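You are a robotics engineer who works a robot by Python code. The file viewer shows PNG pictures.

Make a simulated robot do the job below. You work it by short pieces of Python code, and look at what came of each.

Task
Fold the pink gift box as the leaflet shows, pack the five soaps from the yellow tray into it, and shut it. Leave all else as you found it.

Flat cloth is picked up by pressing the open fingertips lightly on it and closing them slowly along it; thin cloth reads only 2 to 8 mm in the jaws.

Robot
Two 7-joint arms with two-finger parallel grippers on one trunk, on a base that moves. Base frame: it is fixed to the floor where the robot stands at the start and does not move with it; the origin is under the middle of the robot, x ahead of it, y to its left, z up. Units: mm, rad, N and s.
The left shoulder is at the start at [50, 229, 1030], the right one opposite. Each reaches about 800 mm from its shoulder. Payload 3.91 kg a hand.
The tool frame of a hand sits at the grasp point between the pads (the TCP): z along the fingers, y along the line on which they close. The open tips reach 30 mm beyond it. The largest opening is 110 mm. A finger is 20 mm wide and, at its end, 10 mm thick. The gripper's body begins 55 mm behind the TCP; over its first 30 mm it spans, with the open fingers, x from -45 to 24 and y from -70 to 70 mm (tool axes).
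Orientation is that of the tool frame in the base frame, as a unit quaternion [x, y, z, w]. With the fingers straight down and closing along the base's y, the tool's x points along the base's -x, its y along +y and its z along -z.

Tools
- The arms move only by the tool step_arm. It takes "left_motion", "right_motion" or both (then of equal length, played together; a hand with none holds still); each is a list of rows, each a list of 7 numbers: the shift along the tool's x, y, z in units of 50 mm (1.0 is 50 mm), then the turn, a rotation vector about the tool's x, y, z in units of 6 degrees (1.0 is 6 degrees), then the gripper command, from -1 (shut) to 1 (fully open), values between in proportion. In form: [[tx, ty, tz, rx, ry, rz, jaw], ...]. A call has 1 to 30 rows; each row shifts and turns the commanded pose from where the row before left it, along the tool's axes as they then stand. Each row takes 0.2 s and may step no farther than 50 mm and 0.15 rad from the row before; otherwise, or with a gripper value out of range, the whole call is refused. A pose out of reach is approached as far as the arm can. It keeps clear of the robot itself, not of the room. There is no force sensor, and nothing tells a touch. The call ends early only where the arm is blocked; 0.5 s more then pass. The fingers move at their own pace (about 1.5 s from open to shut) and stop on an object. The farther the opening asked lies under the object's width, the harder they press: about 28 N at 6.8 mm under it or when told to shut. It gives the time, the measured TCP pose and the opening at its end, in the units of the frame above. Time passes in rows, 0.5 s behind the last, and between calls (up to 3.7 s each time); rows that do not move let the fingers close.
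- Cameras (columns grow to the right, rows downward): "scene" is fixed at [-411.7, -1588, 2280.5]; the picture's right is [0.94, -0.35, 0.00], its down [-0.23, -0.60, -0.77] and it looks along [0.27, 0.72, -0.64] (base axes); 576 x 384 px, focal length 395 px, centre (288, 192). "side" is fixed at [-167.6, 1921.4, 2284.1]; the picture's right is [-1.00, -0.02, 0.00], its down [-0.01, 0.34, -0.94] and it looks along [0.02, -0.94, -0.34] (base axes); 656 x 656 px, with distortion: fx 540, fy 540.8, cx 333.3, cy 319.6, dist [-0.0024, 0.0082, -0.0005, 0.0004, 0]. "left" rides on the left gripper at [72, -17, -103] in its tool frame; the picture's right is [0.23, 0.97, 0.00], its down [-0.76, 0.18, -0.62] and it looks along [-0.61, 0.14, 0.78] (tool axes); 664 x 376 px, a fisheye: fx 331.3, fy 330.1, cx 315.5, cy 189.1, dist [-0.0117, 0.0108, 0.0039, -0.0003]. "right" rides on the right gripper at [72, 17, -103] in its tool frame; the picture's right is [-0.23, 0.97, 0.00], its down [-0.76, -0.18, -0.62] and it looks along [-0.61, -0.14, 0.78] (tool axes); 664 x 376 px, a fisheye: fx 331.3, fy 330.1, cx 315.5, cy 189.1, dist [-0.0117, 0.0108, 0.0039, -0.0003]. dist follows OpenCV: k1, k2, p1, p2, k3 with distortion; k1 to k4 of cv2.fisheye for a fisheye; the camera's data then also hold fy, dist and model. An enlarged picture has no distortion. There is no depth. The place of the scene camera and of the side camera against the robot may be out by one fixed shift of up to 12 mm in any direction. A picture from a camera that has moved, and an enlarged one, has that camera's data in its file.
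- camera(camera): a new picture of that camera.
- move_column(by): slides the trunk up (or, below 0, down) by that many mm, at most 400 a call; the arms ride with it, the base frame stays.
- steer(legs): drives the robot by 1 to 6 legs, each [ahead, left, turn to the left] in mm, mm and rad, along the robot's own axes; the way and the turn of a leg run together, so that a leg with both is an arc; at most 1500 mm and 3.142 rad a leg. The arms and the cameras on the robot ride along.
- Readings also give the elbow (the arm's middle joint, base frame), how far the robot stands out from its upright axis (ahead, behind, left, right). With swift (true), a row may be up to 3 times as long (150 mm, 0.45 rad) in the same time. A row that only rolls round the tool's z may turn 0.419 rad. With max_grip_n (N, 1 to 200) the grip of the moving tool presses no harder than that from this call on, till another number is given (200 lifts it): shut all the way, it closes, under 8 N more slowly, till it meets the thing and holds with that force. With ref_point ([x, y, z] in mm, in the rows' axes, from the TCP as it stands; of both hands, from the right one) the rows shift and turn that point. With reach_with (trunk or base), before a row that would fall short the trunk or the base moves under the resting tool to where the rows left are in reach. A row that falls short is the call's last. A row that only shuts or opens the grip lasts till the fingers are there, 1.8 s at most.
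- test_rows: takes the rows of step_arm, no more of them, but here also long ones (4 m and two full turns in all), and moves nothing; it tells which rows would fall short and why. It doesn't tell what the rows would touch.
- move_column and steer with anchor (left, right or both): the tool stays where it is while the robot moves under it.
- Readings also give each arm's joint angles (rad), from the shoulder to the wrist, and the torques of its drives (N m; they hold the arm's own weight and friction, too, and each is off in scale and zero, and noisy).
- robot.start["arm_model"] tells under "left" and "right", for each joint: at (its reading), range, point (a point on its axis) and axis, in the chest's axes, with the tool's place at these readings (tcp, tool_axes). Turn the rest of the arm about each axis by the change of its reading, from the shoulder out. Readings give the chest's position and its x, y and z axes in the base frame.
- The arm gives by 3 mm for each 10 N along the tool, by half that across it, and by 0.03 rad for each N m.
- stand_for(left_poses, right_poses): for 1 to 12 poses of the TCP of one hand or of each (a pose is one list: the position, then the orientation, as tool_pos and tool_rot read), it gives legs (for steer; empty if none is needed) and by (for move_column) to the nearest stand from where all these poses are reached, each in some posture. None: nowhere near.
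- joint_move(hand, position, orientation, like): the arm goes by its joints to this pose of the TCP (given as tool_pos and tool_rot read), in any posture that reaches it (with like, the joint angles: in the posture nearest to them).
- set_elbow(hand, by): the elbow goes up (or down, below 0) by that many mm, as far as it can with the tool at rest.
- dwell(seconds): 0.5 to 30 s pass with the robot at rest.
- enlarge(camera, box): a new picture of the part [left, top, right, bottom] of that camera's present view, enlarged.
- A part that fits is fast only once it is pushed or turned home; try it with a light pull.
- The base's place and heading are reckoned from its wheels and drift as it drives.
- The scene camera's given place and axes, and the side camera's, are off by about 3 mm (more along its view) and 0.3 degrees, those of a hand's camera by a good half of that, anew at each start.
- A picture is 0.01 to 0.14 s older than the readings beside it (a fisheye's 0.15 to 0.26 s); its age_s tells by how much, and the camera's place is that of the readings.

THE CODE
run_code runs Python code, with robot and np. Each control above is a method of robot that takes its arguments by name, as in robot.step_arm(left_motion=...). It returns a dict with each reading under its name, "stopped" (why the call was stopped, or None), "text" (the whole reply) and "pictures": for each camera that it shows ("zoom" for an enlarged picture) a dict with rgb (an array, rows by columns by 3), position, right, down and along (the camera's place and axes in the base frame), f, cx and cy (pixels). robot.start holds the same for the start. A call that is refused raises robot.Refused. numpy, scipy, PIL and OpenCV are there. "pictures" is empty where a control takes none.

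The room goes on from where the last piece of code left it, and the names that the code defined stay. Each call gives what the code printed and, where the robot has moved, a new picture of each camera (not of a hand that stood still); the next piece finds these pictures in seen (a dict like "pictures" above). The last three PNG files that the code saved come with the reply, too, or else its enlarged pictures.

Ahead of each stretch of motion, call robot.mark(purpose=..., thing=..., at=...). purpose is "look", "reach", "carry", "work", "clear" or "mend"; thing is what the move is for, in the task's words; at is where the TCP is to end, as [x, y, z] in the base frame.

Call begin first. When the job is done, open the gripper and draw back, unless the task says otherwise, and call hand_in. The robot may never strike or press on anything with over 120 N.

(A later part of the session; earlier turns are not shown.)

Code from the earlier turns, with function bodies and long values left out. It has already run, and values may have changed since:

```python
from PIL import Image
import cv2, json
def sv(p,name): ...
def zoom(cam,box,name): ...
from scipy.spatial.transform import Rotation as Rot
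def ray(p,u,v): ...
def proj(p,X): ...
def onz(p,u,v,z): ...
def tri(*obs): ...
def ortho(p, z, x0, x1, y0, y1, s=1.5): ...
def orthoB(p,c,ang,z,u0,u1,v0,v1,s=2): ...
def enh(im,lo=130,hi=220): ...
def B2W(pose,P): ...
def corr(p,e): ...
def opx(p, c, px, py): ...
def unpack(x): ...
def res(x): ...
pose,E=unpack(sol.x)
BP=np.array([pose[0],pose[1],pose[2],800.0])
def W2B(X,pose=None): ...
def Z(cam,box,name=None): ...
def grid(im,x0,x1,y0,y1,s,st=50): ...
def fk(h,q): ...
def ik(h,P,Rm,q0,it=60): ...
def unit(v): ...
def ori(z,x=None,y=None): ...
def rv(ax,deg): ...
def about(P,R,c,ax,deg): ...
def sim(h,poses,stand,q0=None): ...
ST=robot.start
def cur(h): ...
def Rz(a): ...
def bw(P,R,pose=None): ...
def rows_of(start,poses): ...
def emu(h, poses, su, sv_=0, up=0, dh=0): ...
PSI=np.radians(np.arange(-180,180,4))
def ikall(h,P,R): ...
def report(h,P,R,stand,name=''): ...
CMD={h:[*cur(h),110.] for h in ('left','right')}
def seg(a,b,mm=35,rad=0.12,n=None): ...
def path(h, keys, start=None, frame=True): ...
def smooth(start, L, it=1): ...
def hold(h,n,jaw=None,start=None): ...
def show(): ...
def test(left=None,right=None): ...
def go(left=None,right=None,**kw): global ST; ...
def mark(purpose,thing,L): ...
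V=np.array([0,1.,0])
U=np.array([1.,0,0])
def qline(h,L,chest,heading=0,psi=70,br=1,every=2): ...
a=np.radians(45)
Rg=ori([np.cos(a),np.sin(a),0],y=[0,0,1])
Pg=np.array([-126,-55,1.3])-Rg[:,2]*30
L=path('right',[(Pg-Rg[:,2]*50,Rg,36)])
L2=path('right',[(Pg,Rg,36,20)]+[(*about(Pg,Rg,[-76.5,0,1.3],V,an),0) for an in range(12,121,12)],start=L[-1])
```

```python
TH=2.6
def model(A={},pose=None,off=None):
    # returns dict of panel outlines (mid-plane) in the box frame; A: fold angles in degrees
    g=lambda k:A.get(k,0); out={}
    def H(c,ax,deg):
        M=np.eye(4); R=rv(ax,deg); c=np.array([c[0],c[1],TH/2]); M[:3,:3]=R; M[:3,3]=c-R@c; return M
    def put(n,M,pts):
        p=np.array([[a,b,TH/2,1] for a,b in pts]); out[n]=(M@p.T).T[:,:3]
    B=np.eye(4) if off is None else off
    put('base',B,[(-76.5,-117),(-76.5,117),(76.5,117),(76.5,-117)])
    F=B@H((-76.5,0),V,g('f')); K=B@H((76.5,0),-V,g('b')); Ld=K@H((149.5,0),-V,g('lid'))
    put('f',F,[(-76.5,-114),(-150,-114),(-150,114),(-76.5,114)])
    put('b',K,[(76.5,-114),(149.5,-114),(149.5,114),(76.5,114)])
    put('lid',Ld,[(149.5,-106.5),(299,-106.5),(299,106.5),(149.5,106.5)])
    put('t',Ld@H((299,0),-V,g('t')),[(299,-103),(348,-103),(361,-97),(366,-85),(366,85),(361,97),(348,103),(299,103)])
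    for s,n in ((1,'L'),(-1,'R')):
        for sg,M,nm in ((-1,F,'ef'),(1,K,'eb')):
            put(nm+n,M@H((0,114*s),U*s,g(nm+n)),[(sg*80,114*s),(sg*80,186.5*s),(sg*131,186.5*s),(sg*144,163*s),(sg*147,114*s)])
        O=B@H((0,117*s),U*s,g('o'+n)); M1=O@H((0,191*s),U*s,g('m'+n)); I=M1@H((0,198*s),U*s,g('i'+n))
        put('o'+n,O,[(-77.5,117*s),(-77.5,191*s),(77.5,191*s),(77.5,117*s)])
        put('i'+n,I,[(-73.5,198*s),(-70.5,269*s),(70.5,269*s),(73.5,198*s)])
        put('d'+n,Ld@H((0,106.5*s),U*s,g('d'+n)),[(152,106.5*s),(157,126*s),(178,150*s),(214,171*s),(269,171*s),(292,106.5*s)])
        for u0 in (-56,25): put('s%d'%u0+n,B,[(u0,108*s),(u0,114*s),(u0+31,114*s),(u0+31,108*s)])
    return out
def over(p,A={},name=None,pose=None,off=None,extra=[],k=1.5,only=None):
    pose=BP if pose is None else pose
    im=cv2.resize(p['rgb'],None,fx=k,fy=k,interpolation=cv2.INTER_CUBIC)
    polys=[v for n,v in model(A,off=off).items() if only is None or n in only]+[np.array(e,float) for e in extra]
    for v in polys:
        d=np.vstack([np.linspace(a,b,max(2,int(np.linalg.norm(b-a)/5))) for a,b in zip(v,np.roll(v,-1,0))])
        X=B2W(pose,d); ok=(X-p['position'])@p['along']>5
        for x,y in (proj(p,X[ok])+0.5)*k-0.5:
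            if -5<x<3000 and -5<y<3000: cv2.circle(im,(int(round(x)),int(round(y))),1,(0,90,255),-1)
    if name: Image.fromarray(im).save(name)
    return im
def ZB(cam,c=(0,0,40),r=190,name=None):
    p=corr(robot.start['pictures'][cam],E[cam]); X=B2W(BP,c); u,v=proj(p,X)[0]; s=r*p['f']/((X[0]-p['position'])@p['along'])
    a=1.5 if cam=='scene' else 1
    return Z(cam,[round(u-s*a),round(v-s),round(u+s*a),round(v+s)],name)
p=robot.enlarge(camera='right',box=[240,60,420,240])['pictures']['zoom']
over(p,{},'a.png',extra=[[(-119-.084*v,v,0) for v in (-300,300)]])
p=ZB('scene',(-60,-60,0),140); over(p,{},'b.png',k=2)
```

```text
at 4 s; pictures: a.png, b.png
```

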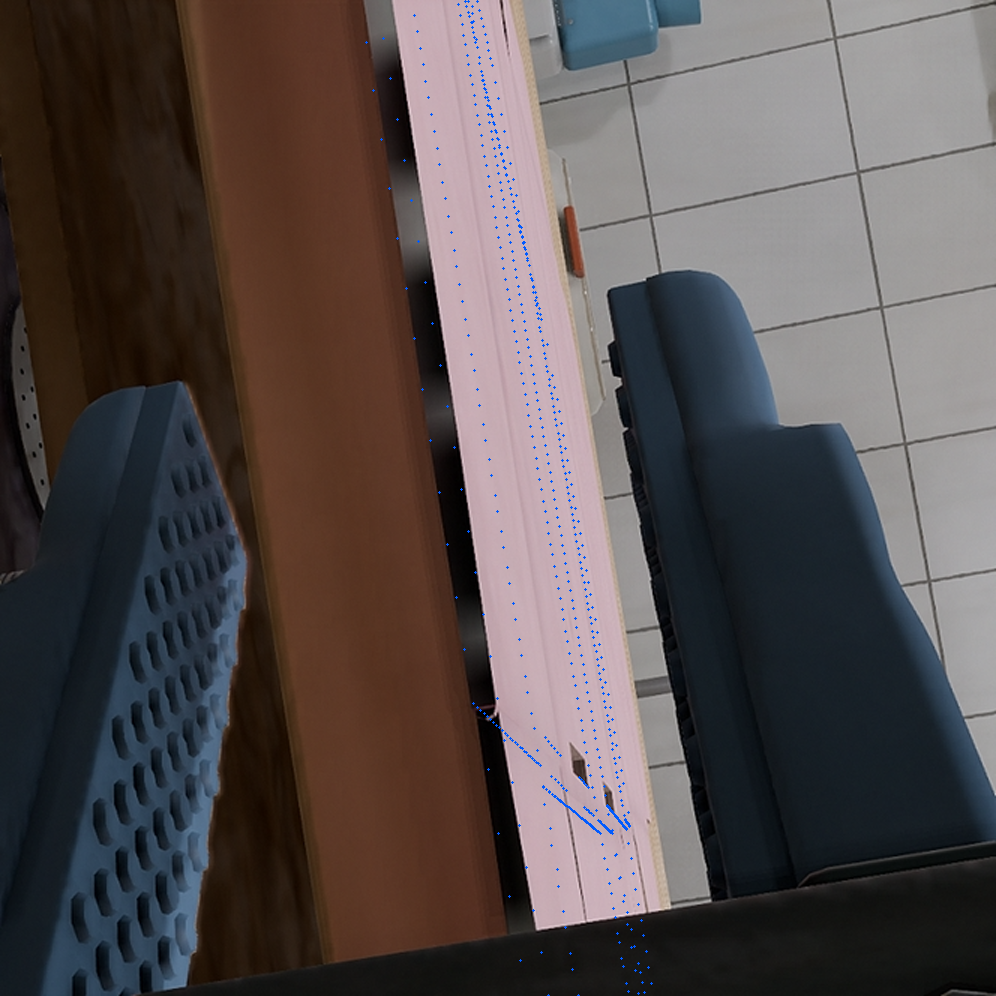

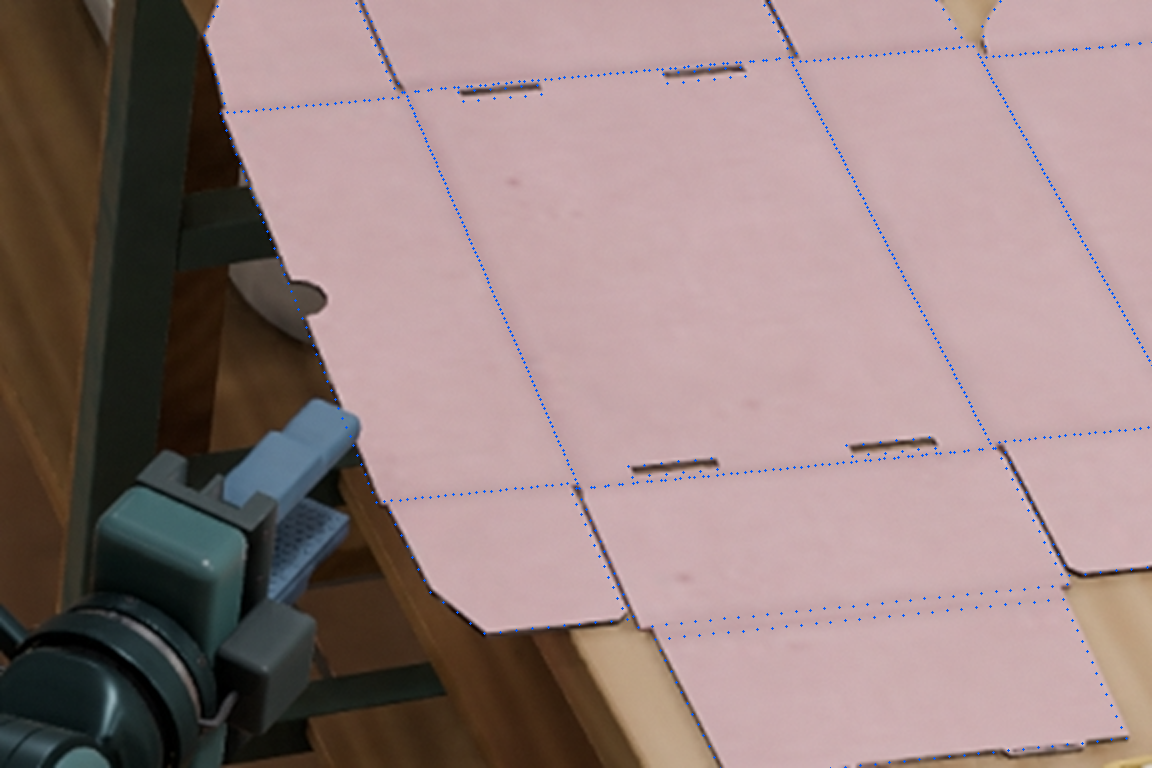

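```python
BP[3]=800.6
L1=path('right',[(Pg,Rg,30,18)])
L1+=hold('right',1,0,L1[-1])
keys=[]
for an in range(8,113,8):
    P,R=about(Pg,Rg,[-76.5,0,1.3],V,an); P=P+[-8*an/112,0,0.8*np.sin(np.radians(an))]; keys.append((P,R,0,30,0.145))
L2=path('right',keys,start=L1[-1])
if test(right=L1+L2):
    go(right=L1)
    print(ST['right_gripper_width'])
    if 0.2<ST['right_gripper_width']<5:
        mark('work','pink gift box, front wall',L2); go(right=L2)
p=ZB('scene',(30,0,30),220); over(p,{'f':112},'a.png',k=2,pose=BP+[-7.8,1.7,0,0])
p=ZB('side',(30,0,30),260,'b.png')
```

```text
test right 18 / 1 every row is in reach
left B [-205.3  204.2  141.1] err [0. 0. 0.] [0. 0. 0.] jaw 110.1 q [ 1.45  0.56 -1.04  1.42  1.39 -2.01  0.79] elb [-445.  336.  204.]
right B [-149.1  -76.1    2. ] err [-1.9  0.1  0.7] [-0.1 -0.1 -0. ] jaw 2.8 q [ 0.15  0.41 -0.48  1.89 -2.72  0.24 -1.55] elb [-497. -416.  -56.]
t 5.4 base [0.7, 4.0, 0.004] chest [0.9, 0.2, 1030.0]
2.8
left B [-205.5  204.2  141.1] err [-0.2  0.1  0. ] [0. 0. 0.] jaw 110.1 q [ 1.45  0.56 -1.04  1.42  1.38 -2.01  0.79] elb [-445.  336.  204.]
right B [-59.  -76.6  69.5] err [-1.  -0.4  1.9] [ 0.1 -0.4  0.4] jaw 2.7 q [ 1.15  0.12 -0.22  0.75 -1.99  1.83 -0.87] elb [-289. -286.  123.]
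t 8.7 base [0.7, 4.0, 0.004] chest [0.7, 0.2, 1030.2]
at 9 s; pictures: scene, right, side, a.png, b.png
```

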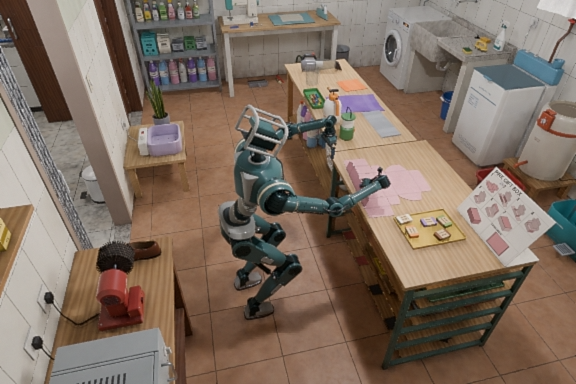

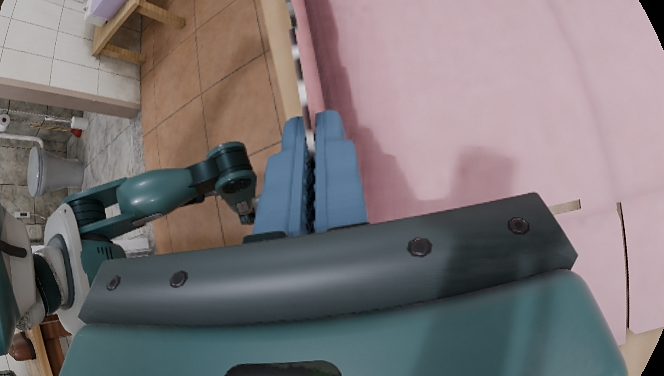

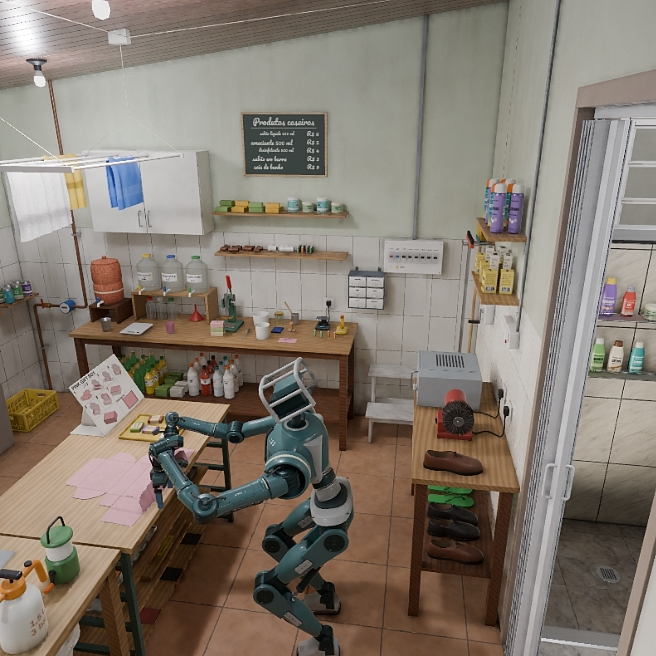

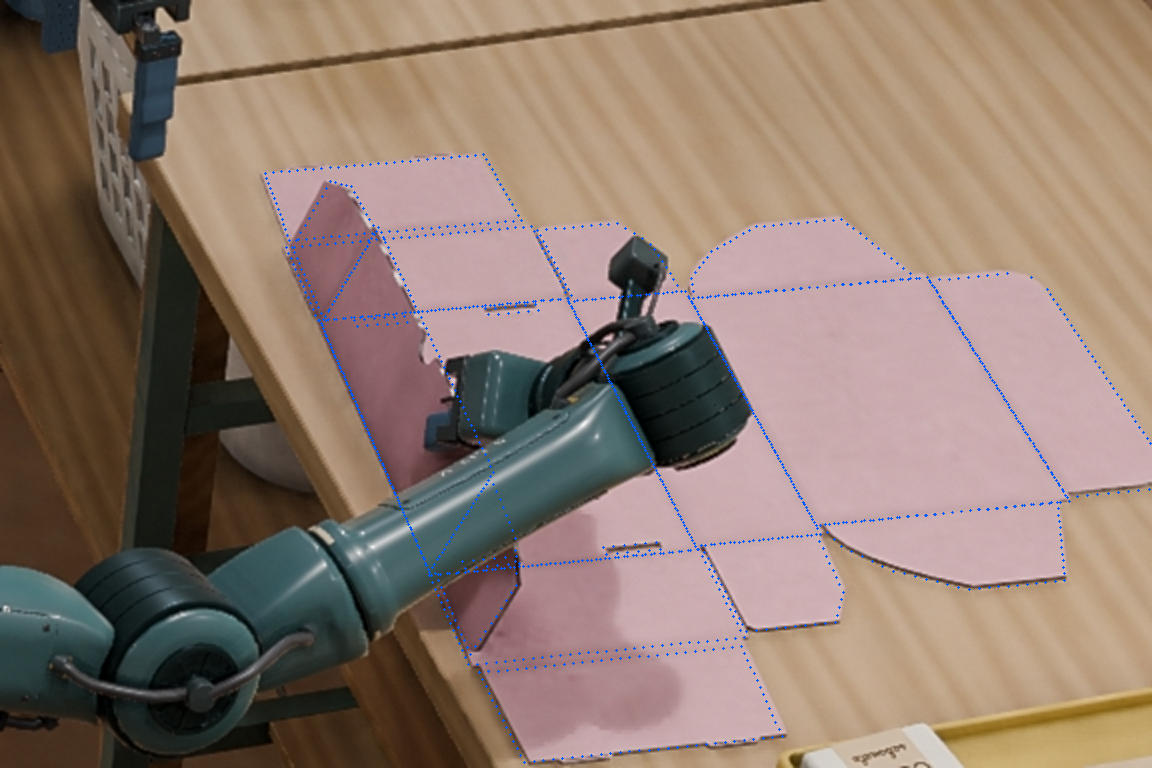

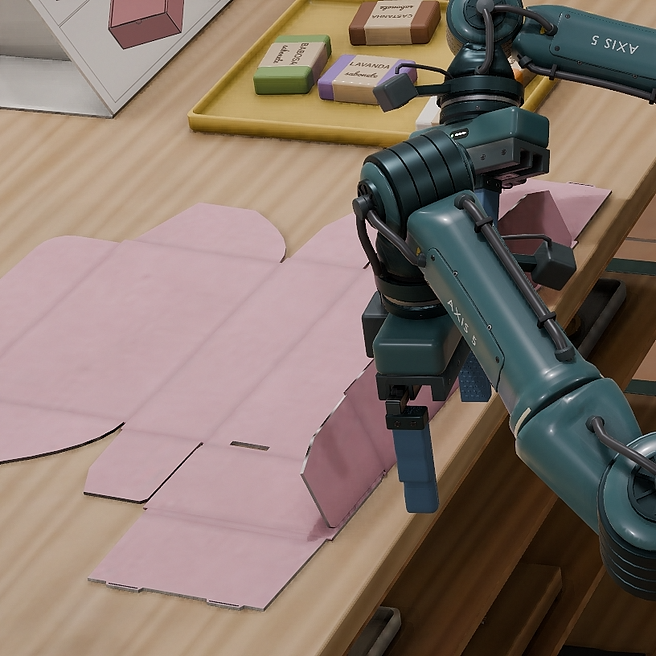

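```python
BP[:2]+=[-7.8,1.7]; TH=2.75
Rv_=ori([0,0,-1],x=[0,1,0])   # upright, jaws along u, camera on the left
P,R=CMD['right'][:2]; Pb,Rb=W2B(P)[0],Rz(-BP[2])@R
L=hold('right',1,25)+hold('right',1,45)
L+=path('right',[([-76.5,-35,66],Rv_,76,30,0.11)],start=L[-1])
if test(right=L):
    mark('reach','pink gift box, front wall',L); go(right=L)
p=ZB('scene',(-40,40,30),150); over(p,{'f':90},'a.png',k=2)
p=ZB('side',(-60,120,30),120); over(p,{'f':90},'b.png')
```

```text
test right 10 / 1 every row is in reach
left B [-197.1  203.9  141.1] err [ 0.2 -0.3  0. ] [0. 0. 0.] jaw 110.1 q [ 1.45  0.56 -1.04  1.42  1.38 -2.01  0.79] elb [-438.  337.  208.]
right B [-75.8 -36.4  66.2] err [ 0.7 -1.4  0.2] [-0.2 -0.3 -0.2] jaw 76.1 q [ 1.34  0.04 -0.89  0.88 -2.21  1.9  -0.7 ] elb [-273. -245.  169.]
t 11.6 base [0.7, 4.0, 0.004] chest [0.3, -0.9, 1030.7]
at 12 s; pictures: scene, right, side, a.png, b.png
```

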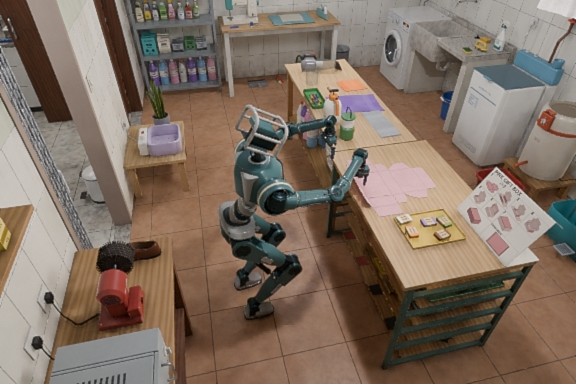

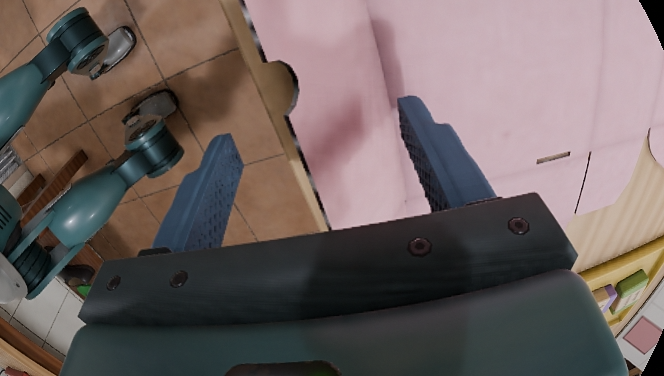

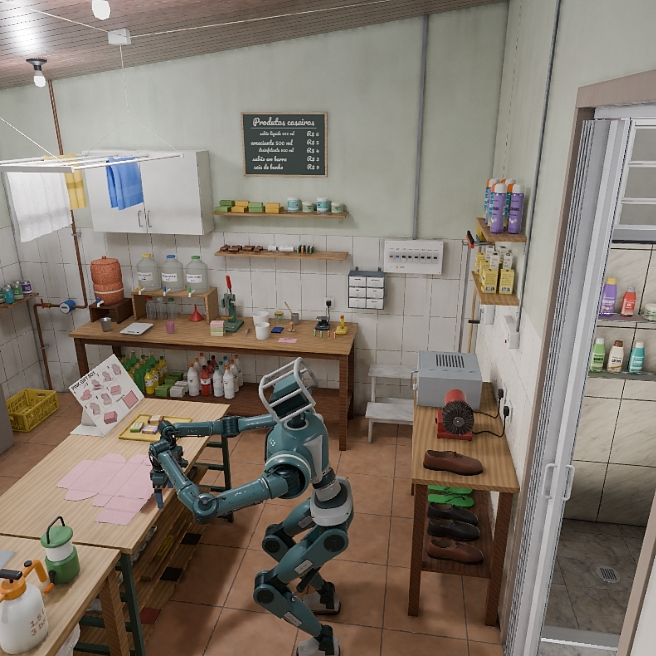

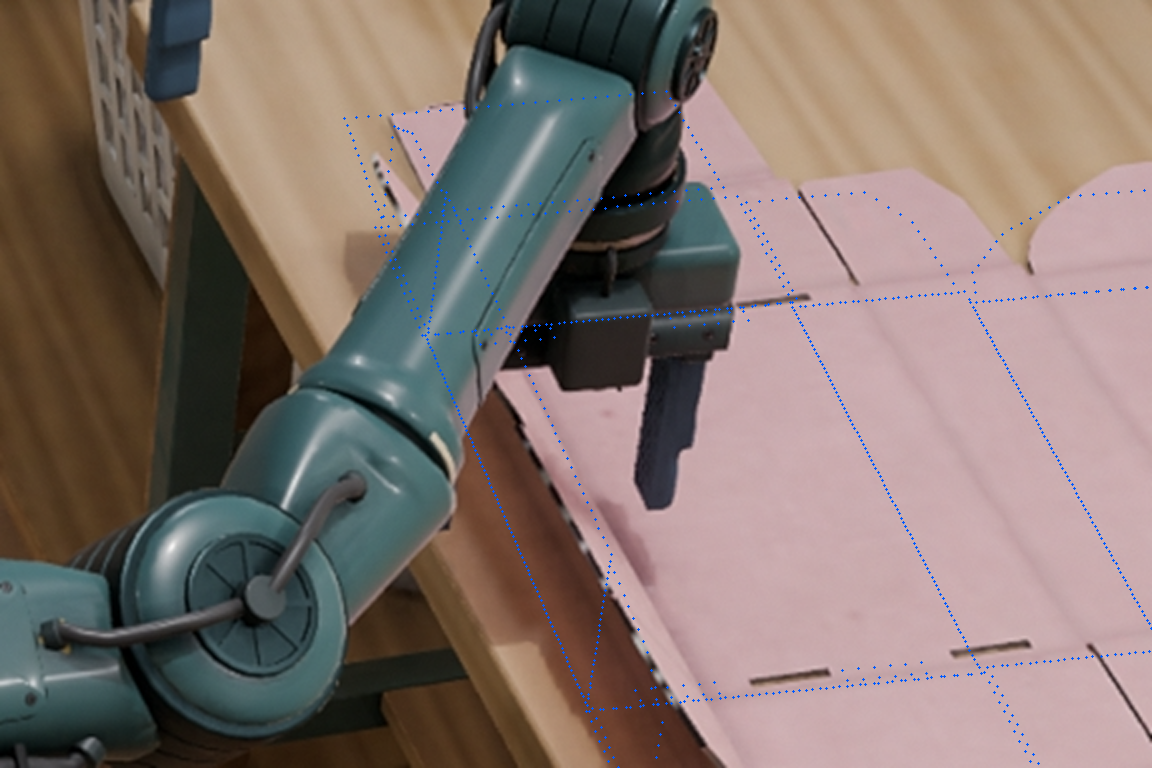

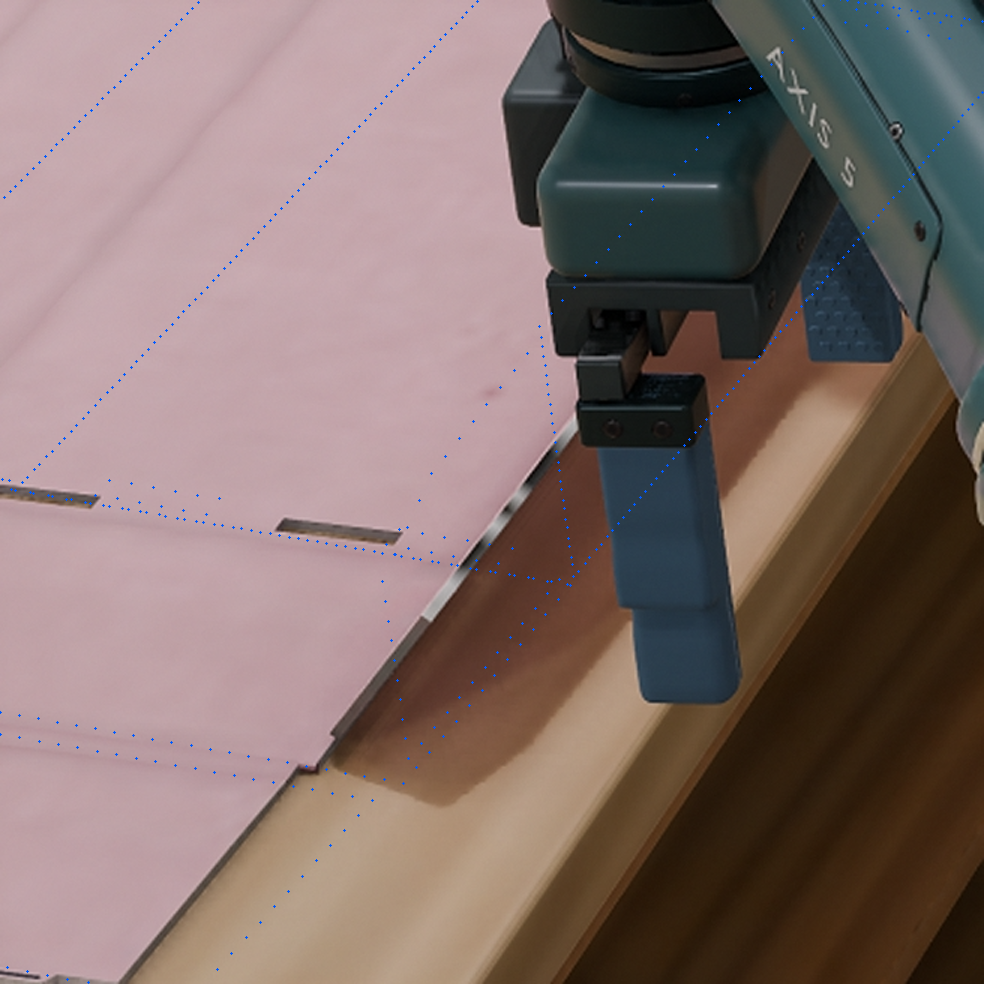

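```python
from scipy.ndimage import gaussian_filter, map_coordinates
from scipy.optimize import minimize
def gradim(p,sig):
    im=p['rgb'].astype(np.float32)
    gx=np.stack([gaussian_filter(im[...,c],sig,order=(0,1)) for c in range(3)],-1); gy=np.stack([gaussian_filter(im[...,c],sig,order=(1,0)) for c in range(3)],-1)
    return np.stack([(gx*gx).sum(-1),(gx*gy).sum(-1),(gy*gy).sum(-1)],0)*sig*sig
M0=model()
def samples(A,names,off=None):
    m=model(A,off=off); X=[];D=[]
    for n in names:
        v=m[n]; v0=M0[n]
        for i in range(len(v)):
            a,b=v[i],v[(i+1)%len(v)]; k=max(1,int(np.linalg.norm(v0[(i+1)%len(v)]-v0[i])/5)); t=(np.arange(k)+.5)/k
            X.append(a+np.outer(t,b-a)); D.append(np.tile(unit(b-a),(k,1)))
    return np.vstack(X),np.vstack(D)
def score(pics,G,A,pose,names,cap=6):
    X,D=samples(A,names); s=0
    for p,g in zip(pics,G):
        a=proj(p,B2W(pose,X)); b=proj(p,B2W(pose,X+D)); t=b-a; t/=np.linalg.norm(t,axis=1,keepdims=True)+1e-9
        c=[map_coordinates(g[i],[a[:,1],a[:,0]],order=1,cval=0) for i in range(3)]
        nn=c[0]*t[:,1]**2-2*c[1]*t[:,0]*t[:,1]+c[2]*t[:,0]**2; tt=c[0]+c[2]-nn
        e=np.sqrt(np.maximum(nn,0))-np.sqrt(np.maximum(tt,0)); s+=np.tanh(np.maximum(e,0)/cap).sum()
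    return s
def fit(pics,A,pose,names,free=(),fitpose=True,sigs=(6,3,1.5)):
    A=dict(A); pose=np.array(pose,float)
    def up(x):
        B=dict(A); q=pose.copy(); k=0
        if fitpose: q[:3]+=[x[0],x[1],x[2]/200]; k=3
        for i,n in enumerate(free): B[n]=A.get(n,0)+x[k+i]
        return B,q
    x=np.zeros(3*fitpose+len(free))
    for sg in sigs:
        G=[gradim(p,sg) for p in pics]
        r=minimize(lambda x:-score(pics,G,*up(x),names,cap=15),x,method='Nelder-Mead',options=dict(initial_simplex=np.vstack([x,x+np.eye(len(x))*sg]),xatol=.1,fatol=.05,maxfev=400)); x=r.x
    B,q=up(x); print({k:round(float(v),1) for k,v in B.items()},'pose in box frame',W2B([q[0],q[1],q[3]])[0].round(1),np.degrees(q[2]-BP[2]).round(2)); return B,q
def look(c=(60,0,30),r=260):
    return [ZB('scene',c,r*0.85),ZB('side',c,r*1.1)]
pics=look()
A,q=fit(pics,{'f':55},BP+[25,0,0,0],[n for n in M0],free=['f'])
over(pics[0],A,'a.png',pose=q,k=2); over(pics[1],A,'b.png',pose=q); over(seen['right'],A,'c.png',pose=q)
```

```text
{'f': 54.6} pose in box frame [36.6  3.6  0. ] 3.81
at 12 s; pictures: a.png, b.png, c.png
```

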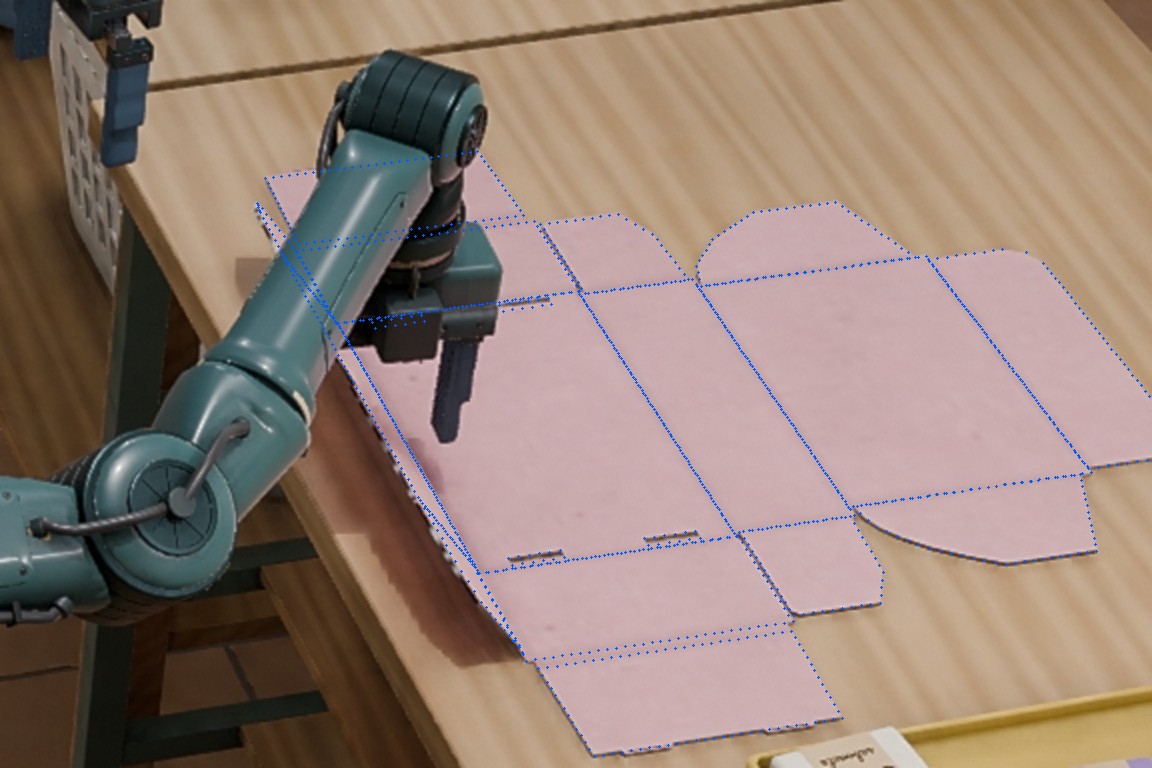

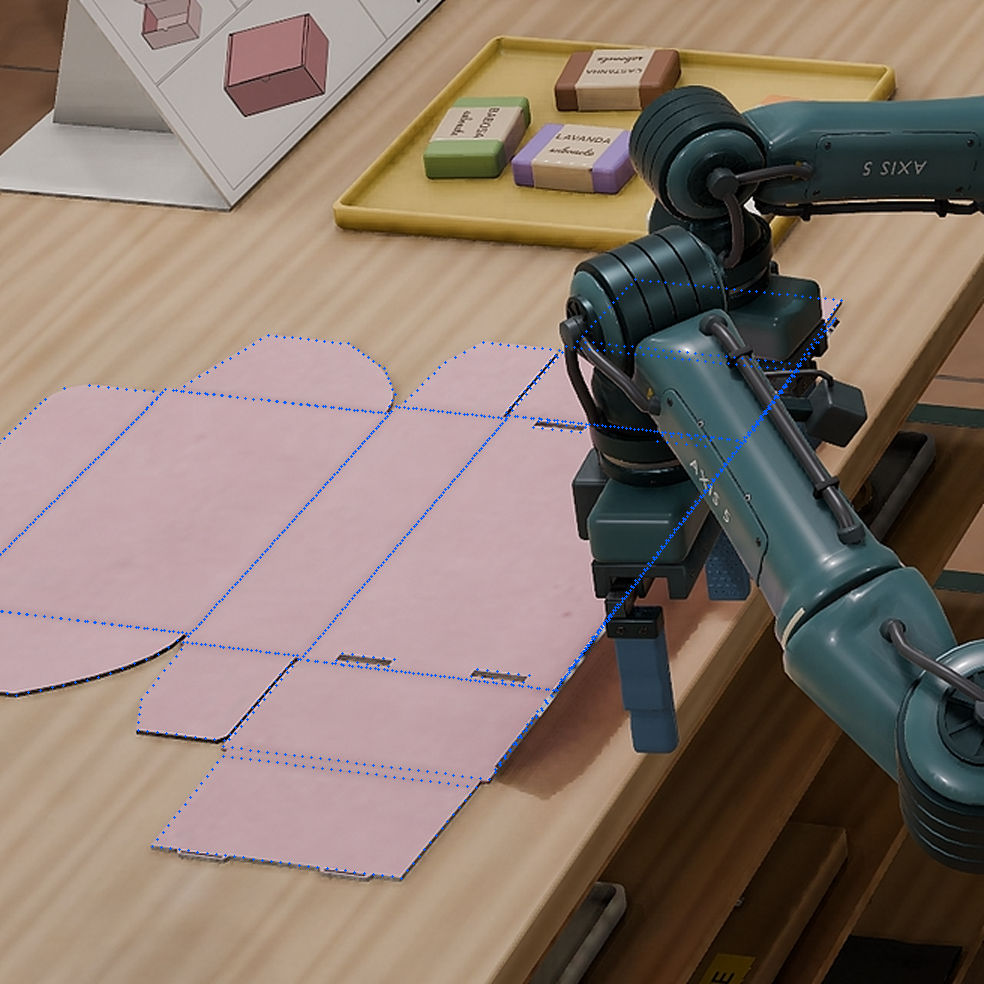

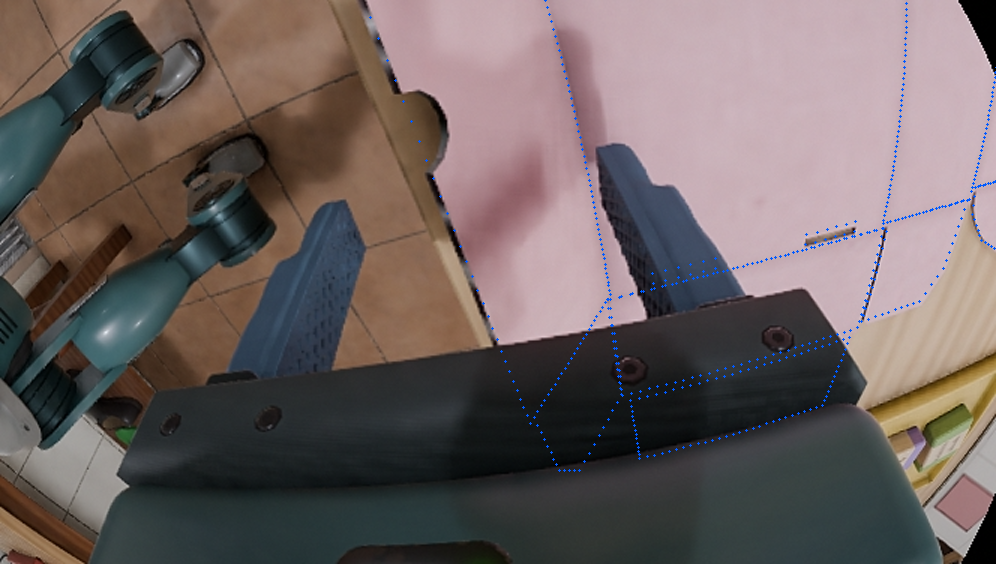

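```python
BP=q.copy(); AN={'f':54.6}
p=seen['right']; P,R=cur('right')
for px,z in (((536,193),-55),((104,254),-55),((578,258),-75),((80,318),-75)):
    o,d=ray(p,*px); o=R.T@(o-P); d=R.T@d; print(px,o+d*(22-o[0])/d[0])
def boxpts(x,y,z,st=5):
    g=[np.linspace(a,b,max(2,int(abs(b-a)/st)+1)) for a,b in (x,y,z)]
    X=np.stack(np.meshgrid(*g,indexing='ij'),-1); m=np.ones(X.shape[:3],bool); m[1:-1,1:-1,1:-1]=False; return X[m]
def cyl(r,z0,z1): return np.array([[r*np.cos(a),r*np.sin(a),z] for a in np.arange(0,6.28,0.25) for z in np.arange(z0,z1+1,8)])
def handparts(h,j):
    s=1 if h=='right' else -1; d={}
    for n,k in (('f+',1),('f-',-1)):
        d[n]=np.vstack([boxpts((-10,10),(k*j/2,k*(j/2+10)),(5,30),3),boxpts((-11.5,11.5),(k*j/2,k*(j/2+14)),(-55,5))])
    d['body']=np.vstack([boxpts((-23,23),(-60,60),(-112,-55)),boxpts((-45,-23),(-22,22),(-112,-66))])
    d['wrist']=np.vstack([cyl(38,-170,-112),cyl(52,-225,-165)])
    d['cam']=np.vstack([boxpts((62,102),(s*19-18,s*19+18),(-135,-95)),boxpts((36,70),(s*14-6,s*14+6),(-135,-118))])
    return d
from matplotlib.path import Path as MPath
def polyd(X,v):
    n=unit(np.cross(v[1]-v[0],v[-1]-v[0])); e1=unit(v[1]-v[0]); e2=np.cross(n,e1)
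    q2=np.stack([(X-v[0])@e1,(X-v[0])@e2],1); p2=np.stack([(v-v[0])@e1,(v-v[0])@e2],1); hgt=np.abs((X-v[0])@n)
    ins=MPath(p2).contains_points(q2); dd=np.full(len(X),1e9)
    for a,b in zip(p2,np.roll(p2,-1,0)):
        t=np.clip((q2-a)@(b-a)/((b-a)@(b-a)),0,1); dd=np.minimum(dd,np.linalg.norm(q2-a-np.outer(t,b-a),axis=1))
    return np.where(ins,hgt,np.hypot(hgt,dd))-TH/2
from scipy.spatial import cKDTree
def clear(h,P,R,j,A,other=None,lim=10,off=None):
    m=model(A,off=off); out=[]
    for n,X in handparts(h,j).items():
        X=X@R.T+P
        if X[:,2].min()<lim: out.append('%s/table %.0f'%(n,X[:,2].min()))
        for k,v in m.items():
            if k[0]=='s': continue
            d=polyd(X,v).min()
            if d<lim: out.append('%s/%s %.0f'%(n,k,d))
        if other is not None:
            Y=np.vstack(list(handparts('left' if h=='right' else 'right',other[2]).values()))@other[1].T+other[0]
            d=cKDTree(Y).query(X)[0].min()
            if d<25: out.append('%s/OTHER %.0f'%(n,d))
    return ', '.join(out)
def tipat(T,R): return np.array(T,float)-30*R[:,2]
KP=[('left','scoop back',[138,95,12],ori([-.15,-.85,-.5],x=[0,0,1])),
    ('left','back 90',[88,100,52],ori([-.25,-.75,-.6],x=[-1,0,0.3])),
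    ('left','back150',[33,100,37],ori([-.1,-.65,-.75],x=[-1,0,0.3])),
    ('left','scoop side',[-30,245,12],ori([0,-.77,-.64],x=[-1,0,0])),
    ('left','side top',[0,125,135],ori([0,-.7,-.7],x=[-1,0,0])),
    ('left','side end',[0,114,15],ori([0,0,-1],x=[-1,0,0])),
    ('right','front grip',[-76,-50,10],Rv_),
    ('right','front lift',[-76,-50,130],Rv_),
    ('right','soap far',[330,-345,10],ori([.4,0,-.9],x=[-1,0,0])),
    ('right','soap near',[110,-320,10],ori([0,0,-1],x=[-1,0,0]))]
for stand in ([-380,0,230],[-380,0,340],[-380,0,440]):
    print(stand)
    for h,n,T,R in KP: report(h,tipat(T,R),R,np.array(stand),h[0]+' '+n)
```

```text
(536, 193) [ 22.    54.35 -54.76]
(104, 254) [ 22.   -58.   -51.69]
(578, 258) [ 22.    54.29 -73.92]
(80, 318) [ 22.   -55.15 -73.62]
Traceback (most recent call last):
  File "code23", line 18, in <module>
    from matplotlib.path import Path as MPath
ModuleNotFoundError: No module named 'matplotlib'
at 12 s; pictures: none, as the robot has not moved
```

```python
def polyd(X,v):
    n=unit(np.cross(v[1]-v[0],v[-1]-v[0])); e1=unit(v[1]-v[0]); e2=np.cross(n,e1)
    q2=np.stack([(X-v[0])@e1,(X-v[0])@e2],1); p2=np.stack([(v-v[0])@e1,(v-v[0])@e2],1); hgt=np.abs((X-v[0])@n)
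    ins=np.ones(len(X),bool); dd=np.full(len(X),1e9)
    for a,b in zip(p2,np.roll(p2,-1,0)):
        ins&=((b-a)[0]*(q2-a)[:,1]-(b-a)[1]*(q2-a)[:,0])>=0
        t=np.clip((q2-a)@(b-a)/((b-a)@(b-a)),0,1); dd=np.minimum(dd,np.linalg.norm(q2-a-np.outer(t,b-a),axis=1))
    return np.where(ins,hgt,np.hypot(hgt,dd))-TH/2
from scipy.spatial import cKDTree
def clear(h,P,R,j,A,other=None,lim=10,off=None):
    m=model(A,off=off); out=[]
    for n,X in handparts(h,j).items():
        X=X@R.T+P
        if X[:,2].min()<lim: out.append('%s/table %.0f'%(n,X[:,2].min()))
        for k,v in m.items():
            if k[0]=='s': continue
            d=polyd(X,v).min()
            if d<lim: out.append('%s/%s %.0f'%(n,k,d))
        if other is not None:
            Y=np.vstack(list(handparts('left' if h=='right' else 'right',other[2]).values()))@other[1].T+other[0]
            d=cKDTree(Y).query(X)[0].min()
            if d<25: out.append('%s/OTHER %.0f'%(n,d))
    return ', '.join(out)
def tipat(T,R): return np.array(T,float)-30*R[:,2]
KP=[('left','scoop back',[138,95,12],ori([-.15,-.85,-.5],x=[0,0,1])),
    ('left','back 90',[88,100,52],ori([-.25,-.75,-.6],x=[-1,0,0.3])),
    ('left','back150',[33,100,37],ori([-.1,-.65,-.75],x=[-1,0,0.3])),
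    ('left','scoop side',[-30,245,12],ori([0,-.77,-.64],x=[-1,0,0])),
    ('left','side top',[0,125,135],ori([0,-.7,-.7],x=[-1,0,0])),
    ('left','side end',[0,114,15],ori([0,0,-1],x=[-1,0,0])),
    ('right','front grip',[-76,-50,10],Rv_),
    ('right','front lift',[-76,-50,130],Rv_),
    ('right','soap far',[330,-345,10],ori([.4,0,-.9],x=[-1,0,0])),
    ('right','soap near',[110,-320,10],ori([0,0,-1],x=[-1,0,0]))]
for stand in ([-380,0,230],[-380,0,340],[-380,0,440]):
    print(stand)
    for h,n,T,R in KP: report(h,tipat(T,R),R,np.array(stand),h[0]+' '+n)
```

```text
[-380, 0, 230]
l scoop back | q6- psi -140..-132,4..104 best 0.68 [ 1.1  0.7 -1.   1.3  2.2 -1.3  1.8] | q6+ psi -140..-132,4..136 best 0.88 [ 1.4  0.7 -1.7  1.3 -0.5  1.1 -1.6]
l back 90 | q6- psi 24..112 best 0.64 [ 1.2  0.8 -1.2  1.5  2.2 -1.4  0.7] | q6+ psi 24..124 best 0.60 [ 1.2  0.8 -1.1  1.5 -1.   1.4 -2.4]
l back150 | q6- psi 24..128 best 0.61 [ 1.   0.9 -0.9  1.9  1.8 -1.3  1.1] | q6+ psi 24..128 best 0.61 [ 1.   0.9 -0.9  1.9 -1.3  1.3 -2.1]
l scoop side | q6- psi -152..-116,32..100 best 0.50 [ 0.   1.1  0.1  2.   1.9 -1.5  0.4] | q6+ psi -152..-116,32..96 best 0.35 [ 0.   0.9  0.1  2.  -1.3  1.6 -2.7]
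l side top | q6- psi 28..116 best 0.42 [ 0.9  0.9 -0.5  2.1  1.8 -1.6  1.1] | q6+ psi 28..116 best 0.42 [ 0.9  0.9 -0.5  2.1 -1.3  1.6 -2.1]
l side end | q6- psi 64..144 best 0.46 [ 1.6  0.7 -1.6  2.1  1.6 -1.5  1.4] | q6+ psi 64..144 best 0.46 [ 1.6  0.7 -1.6  2.1 -1.5  1.5 -1.8]
r front grip | q6- psi 84..96,152..168 best 0.12 [ 2.5 -0.  -2.4  2.2  2.4 -0.6  2.8] | q6+ psi 68..168 best 0.31 [ 1.5  0.5 -1.5  2.2 -1.6  1.7  0.2]
r front lift | q6- psi 76..84,136..164 best 0.25 [ 2.7  0.2 -2.3  2.1  2.6 -1.   2.7] | q6+ psi 76..172 best 0.39 [ 1.9  0.5 -1.5  2.1 -1.2  1.6  0.1]
r soap far | q6- psi -144..140 best 0.71 [ 1.4  0.5 -1.   0.7  1.1 -1.3  0.1] | q6+ psi -144..-28,76..116 best 0.32 [ 1.3 -0.1  0.9  0.7  2.5  1.4  2.7]
r soap near | q6- psi -140..-136,59..124 best 0.57 [ 1.9  1.  -2.   1.6  1.7 -1.4  0.6] | q6+ psi -140..-136,59..124 best 0.48 [ 1.7  1.  -1.8  1.6 -1.5  1.5 -2.5]
[-380, 0, 340]
l scoop back | q6- psi -140..-112,-12..108,140..140 best 0.71 [ 0.9  0.6 -1.1  1.   2.1 -1.3  1.5] | q6+ psi -140..-112,-12..140 best 0.88 [ 1.2  0.6 -1.6  1.  -0.5  1.1 -1.8]
l back 90 | q6- psi -136..-136,16..116 best 0.71 [ 1.   0.7 -1.2  1.4  2.1 -1.3  0.5] | q6+ psi -136..-136,16..112 best 0.46 [ 0.8  0.6 -0.8  1.4 -1.3  1.5 -2.5]
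l back150 | q6- psi 16..128 best 0.71 [ 0.7  0.8 -0.9  1.8  1.6 -1.3  0.9] | q6+ psi 16..128 best 0.71 [ 0.7  0.8 -0.9  1.8 -1.5  1.3 -2.3]
l scoop side | q6- psi -140..-108,24..119 best 0.66 [-0.1  1.  -0.1  1.8  1.8 -1.3  0.2] | q6+ psi -140..-108,24..72,112..119 best 0.23 [ 1.7 -0.2  2.3  1.8  1.6  1.7  1.5]
l side top | q6- psi 20..116 best 0.41 [ 0.5  0.8 -0.3  2.1  1.6 -1.5  0.9] | q6+ psi 20..116 best 0.41 [ 0.5  0.8 -0.3  2.1 -1.5  1.5 -2.3]
l side end | q6- psi 52..140 best 0.52 [ 1.3  0.7 -1.6  2.   1.3 -1.4  1.4] | q6+ psi 52..140 best 0.52 [ 1.3  0.7 -1.6  2.  -1.8  1.4 -1.8]
r front grip | q6- psi 96..152 best 0.13 [ 2.   0.1 -2.3  2.1  1.6 -0.8 -2.9] | q6+ psi 52..152 best 0.38 [ 1.1  0.5 -1.6  2.1 -2.   1.6  0.1]
r front lift | q6- psi 76..96,152..168 best 0.13 [ 2.5  0.  -2.4  2.2  2.4 -0.6  2.9] | q6+ psi 68..172 best 0.31 [ 1.5  0.5 -1.5  2.2 -1.6  1.7  0.2]
r soap far | q6- psi -144..144 best 0.54 [ 1.1  0.1  0.2  0.6 -0.  -1.2 -0.3] | q6+ psi -144..-28 best 0.37 [ 1.5 -0.   2.2  0.6  1.3  0.8  2.6]
r soap near | q6- psi -140..-132,-44..-36,36..128 best 0.73 [ 1.5  1.  -1.8  1.6  1.5 -1.3  0.6] | q6+ psi -140..-132,-44..-36,36..128 best 0.48 [ 1.6  0.9 -1.9  1.6 -1.6  1.2 -2.5]
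[-380, 0, 440]
l scoop back | q6- psi -140..104,144..144 best 0.55 [ 0.8  0.3 -0.7  0.6  1.7 -1.5  1.2] | q6+ psi -140..-76,-36..144 best 0.55 [ 0.8  0.3 -0.7  0.6 -1.4  1.5 -1.9]
l back 90 | q6- psi -140..-124,-4..116 best 0.75 [ 0.9  0.6 -1.2  1.1  2.1 -1.3  0.3] | q6+ psi -140..-124,-4..92,132..140 best 0.23 [ 0.6  0.4 -0.6  1.1 -1.6  1.5 -2.8]
l back150 | q6- psi -8..128 best 0.91 [ 0.7  0.8 -1.1  1.6  1.6 -1.1  0.7] | q6+ psi -8..119 best 0.52 [ 0.6  0.7 -1.   1.6 -1.5  1.1 -2.5]
l scoop side | q6- psi -132..-92,12..124 best 0.91 [ 0.1  1.  -0.6  1.6  2.  -1.1 -0.1] | q6+ psi -132..-92,12..12,96..136 best 0.41 [ 1.2  1.2 -2.1  1.6 -0.4  0.7  2.6]
l side top | q6- psi 12..124 best 0.52 [ 0.2  0.7 -0.3  2.   1.4 -1.5  0.6] | q6+ psi 12..116 best 0.50 [ 0.4  0.9 -0.6  2.  -1.6  1.2 -2.5]
l side end | q6- psi -24..136 best 0.69 [ 1.1  0.6 -1.7  1.8  1.1 -1.3  1.3] | q6+ psi 20..136 best 0.69 [ 1.1  0.6 -1.7  1.8 -2.   1.3 -1.8]
r front grip | q6- psi -28..56,100..136 best 0.20 [ 0.5  0.4 -1.1  2.   0.6 -1.8  2.8] | q6+ psi -28..-24,24..136 best 0.56 [ 1.   0.4 -1.7  2.  -2.2  1.4  0. ]
r front lift | q6- psi 92..148 best 0.10 [ 1.9  0.2 -2.2  2.2  1.6 -0.9 -2.9] | q6+ psi 56..156 best 0.36 [ 1.2  0.5 -1.6  2.2 -1.9  1.6  0.1]
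r soap far too far 626.0
r soap near | q6- psi -136..-119,-48..136 best 0.86 [ 1.2  0.9 -1.7  1.4  1.4 -1.1  0.6] | q6+ psi -136..-119,-48..-20,36..136 best 0.45 [ 1.4  0.8 -2.   1.4 -1.6  1.  -2.6]
at 12 s; pictures: none, as the robot has not moved
```

```python
tg=B2W(BP,[-430,0,0])[0]; print(BP,tg)
robot.mark(purpose='reach',thing='pink gift box',at=[float(x) for x in cur('right')[0]])
ST=robot.move_column(by=120,anchor='right'); print(ST['stopped'])
x,y,hd=ST['robot x, y, heading']; th=-0.14-hd; d=Rz(-hd-th/2)@np.array([tg[0]-x,tg[1]-y,0])
ST=robot.steer(legs=[[float(d[0]),float(d[1]),float(th)]],anchor='right'); print(ST['text'])
show()
for h in CMD: CMD[h][:2]=cur(h)
```

```text
[712.61 -46.22  -0.15 800.6 ] [287.3   17.11 800.6 ]
None
clock: 20.4
left_tool_pos: [844.2, 136.7, 1061.7]
left_tool_rot: [0.068, 0.998, 0.0, 0.001]
left_gripper_width: 110.1
left_joint angles: [1.447, 0.562, -1.035, 1.419, 1.381, -2.014, 0.785]
left_joint torques: [14.19, -0.21, 6.54, 0.68, 0.04, 0.19, 0.02]
left_elbow: [665.0, 342.8, 1126.0]
right_tool_pos: [601.7, -61.0, 866.6]
right_tool_rot: [0.776, 0.631, 0.0, 0.002]
right_gripper_width: 76.1
right_joint angles: [0.773, 0.29, -1.134, 2.073, -2.225, 2.016, -0.047]
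right_joint torques: [10.57, -2.26, 4.89, 2.53, 0.02, 0.05, 0.08]
right_elbow: [516.4, -324.1, 943.4]
trunk travel left (down, up): [-370.0, 133.0]
robot x, y, heading: [294.0, 7.5, -0.138]
stands out: [575.0, 295.0, 454.0, 364.0]
chest position: [294.9, 9.0, 1149.5]
chest axes: [[0.9906, -0.1367, 0.0001], [0.1367, 0.9906, 0.0002], [-0.0001, -0.0002, 1.0]]
left B [103.2 200.3 261.1] err [323.3 -15.4 120. ] [ 0.  -0.1 -7.8] jaw 110.1 q [ 1.45  0.56 -1.03  1.42  1.38 -2.01  0.78] elb [-104.  378.  325.]
right B [-107.5  -31.    66. ] err [7.9 0.  0. ] [-0.2 -0.2  0.5] jaw 76.1 q [ 0.77  0.29 -1.13  2.07 -2.22  2.02 -0.05] elb [-153. -304.  143.]
t 20.4 base [294.0, 7.5, -0.138] chest [294.9, 9.0, 1149.5]
at 20 s; pictures: scene, right, left, side
```

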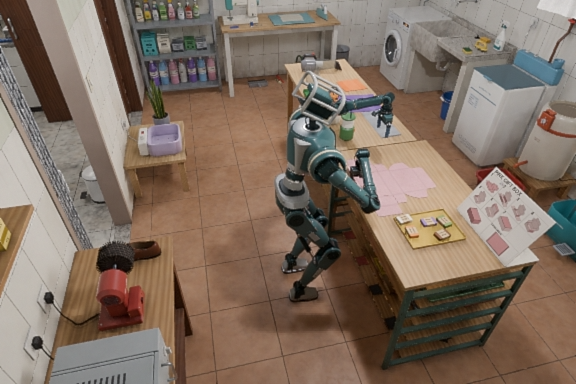

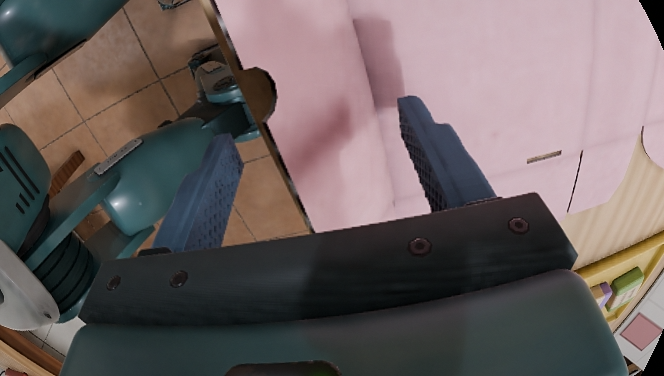

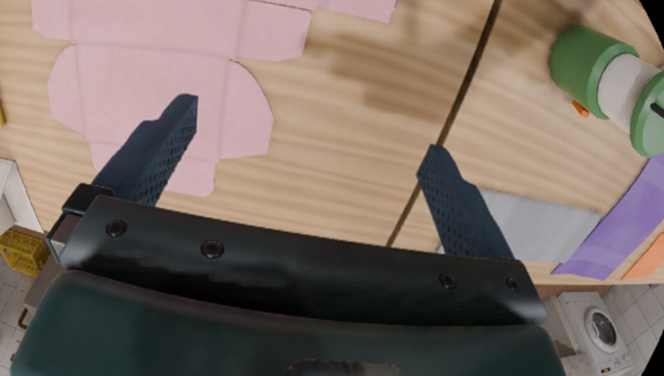

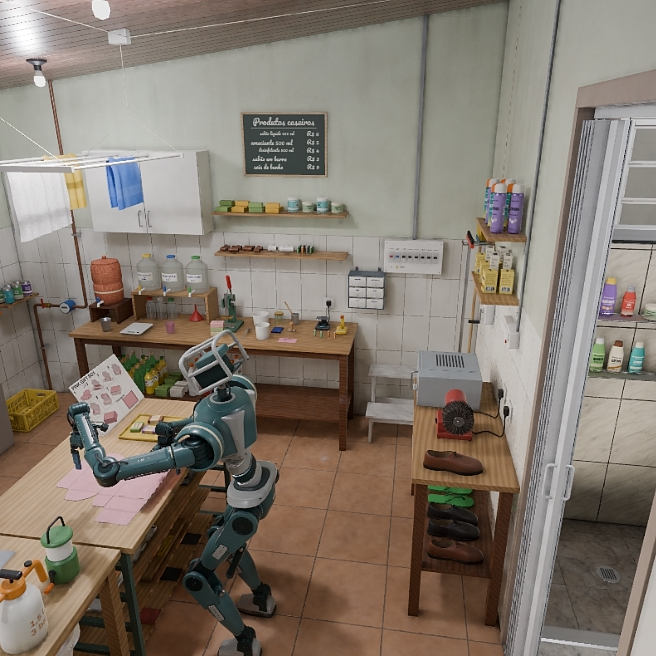

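```python
pics=look()
A,q=fit(pics,AN,BP,list(M0),free=['f'])
hp=[corr(seen['left'],E['left']*0),seen['right']]
A2,q2=fit(hp[:1],AN,BP,list(M0),sigs=(4,2,1))
A3,q3=fit(hp[1:],AN,BP,list(M0),free=['f'],sigs=(4,2,1))
A4,q4=fit(hp,AN,BP,list(M0),free=['f'],sigs=(4,2,1))
over(hp[0],A4,'a.png',pose=q4,k=2); over(hp[1],A4,'b.png',pose=q4,k=2)
p=ZB('side',(103,200,250),100); 
def handover(p,h,name,k=1.5):
    P,R=cur(h); j=ST[h+'_gripper_width']; ex=[]
    for s in (1,-1):
        for y in (j/2,j/2+10): ex.append(W2B(np.array([[-10,s*y,30],[10,s*y,30],[10,s*y,5],[-10,s*y,5]])@R.T+P))
    over(p,{},name,extra=ex,only=[],k=k)
handover(p,'left','c.png')
```

```text
{'f': 53.3} pose in box frame [0.3 1.5 0. ] 0.07
{'f': 54.6} pose in box frame [2.6 0.4 0. ] 0.56
{'f': 54.1} pose in box frame [1.5 5.1 0. ] 0.14
{'f': 54.2} pose in box frame [1.5 3.2 0. ] 0.27
at 20 s; pictures: a.png, b.png, c.png
```

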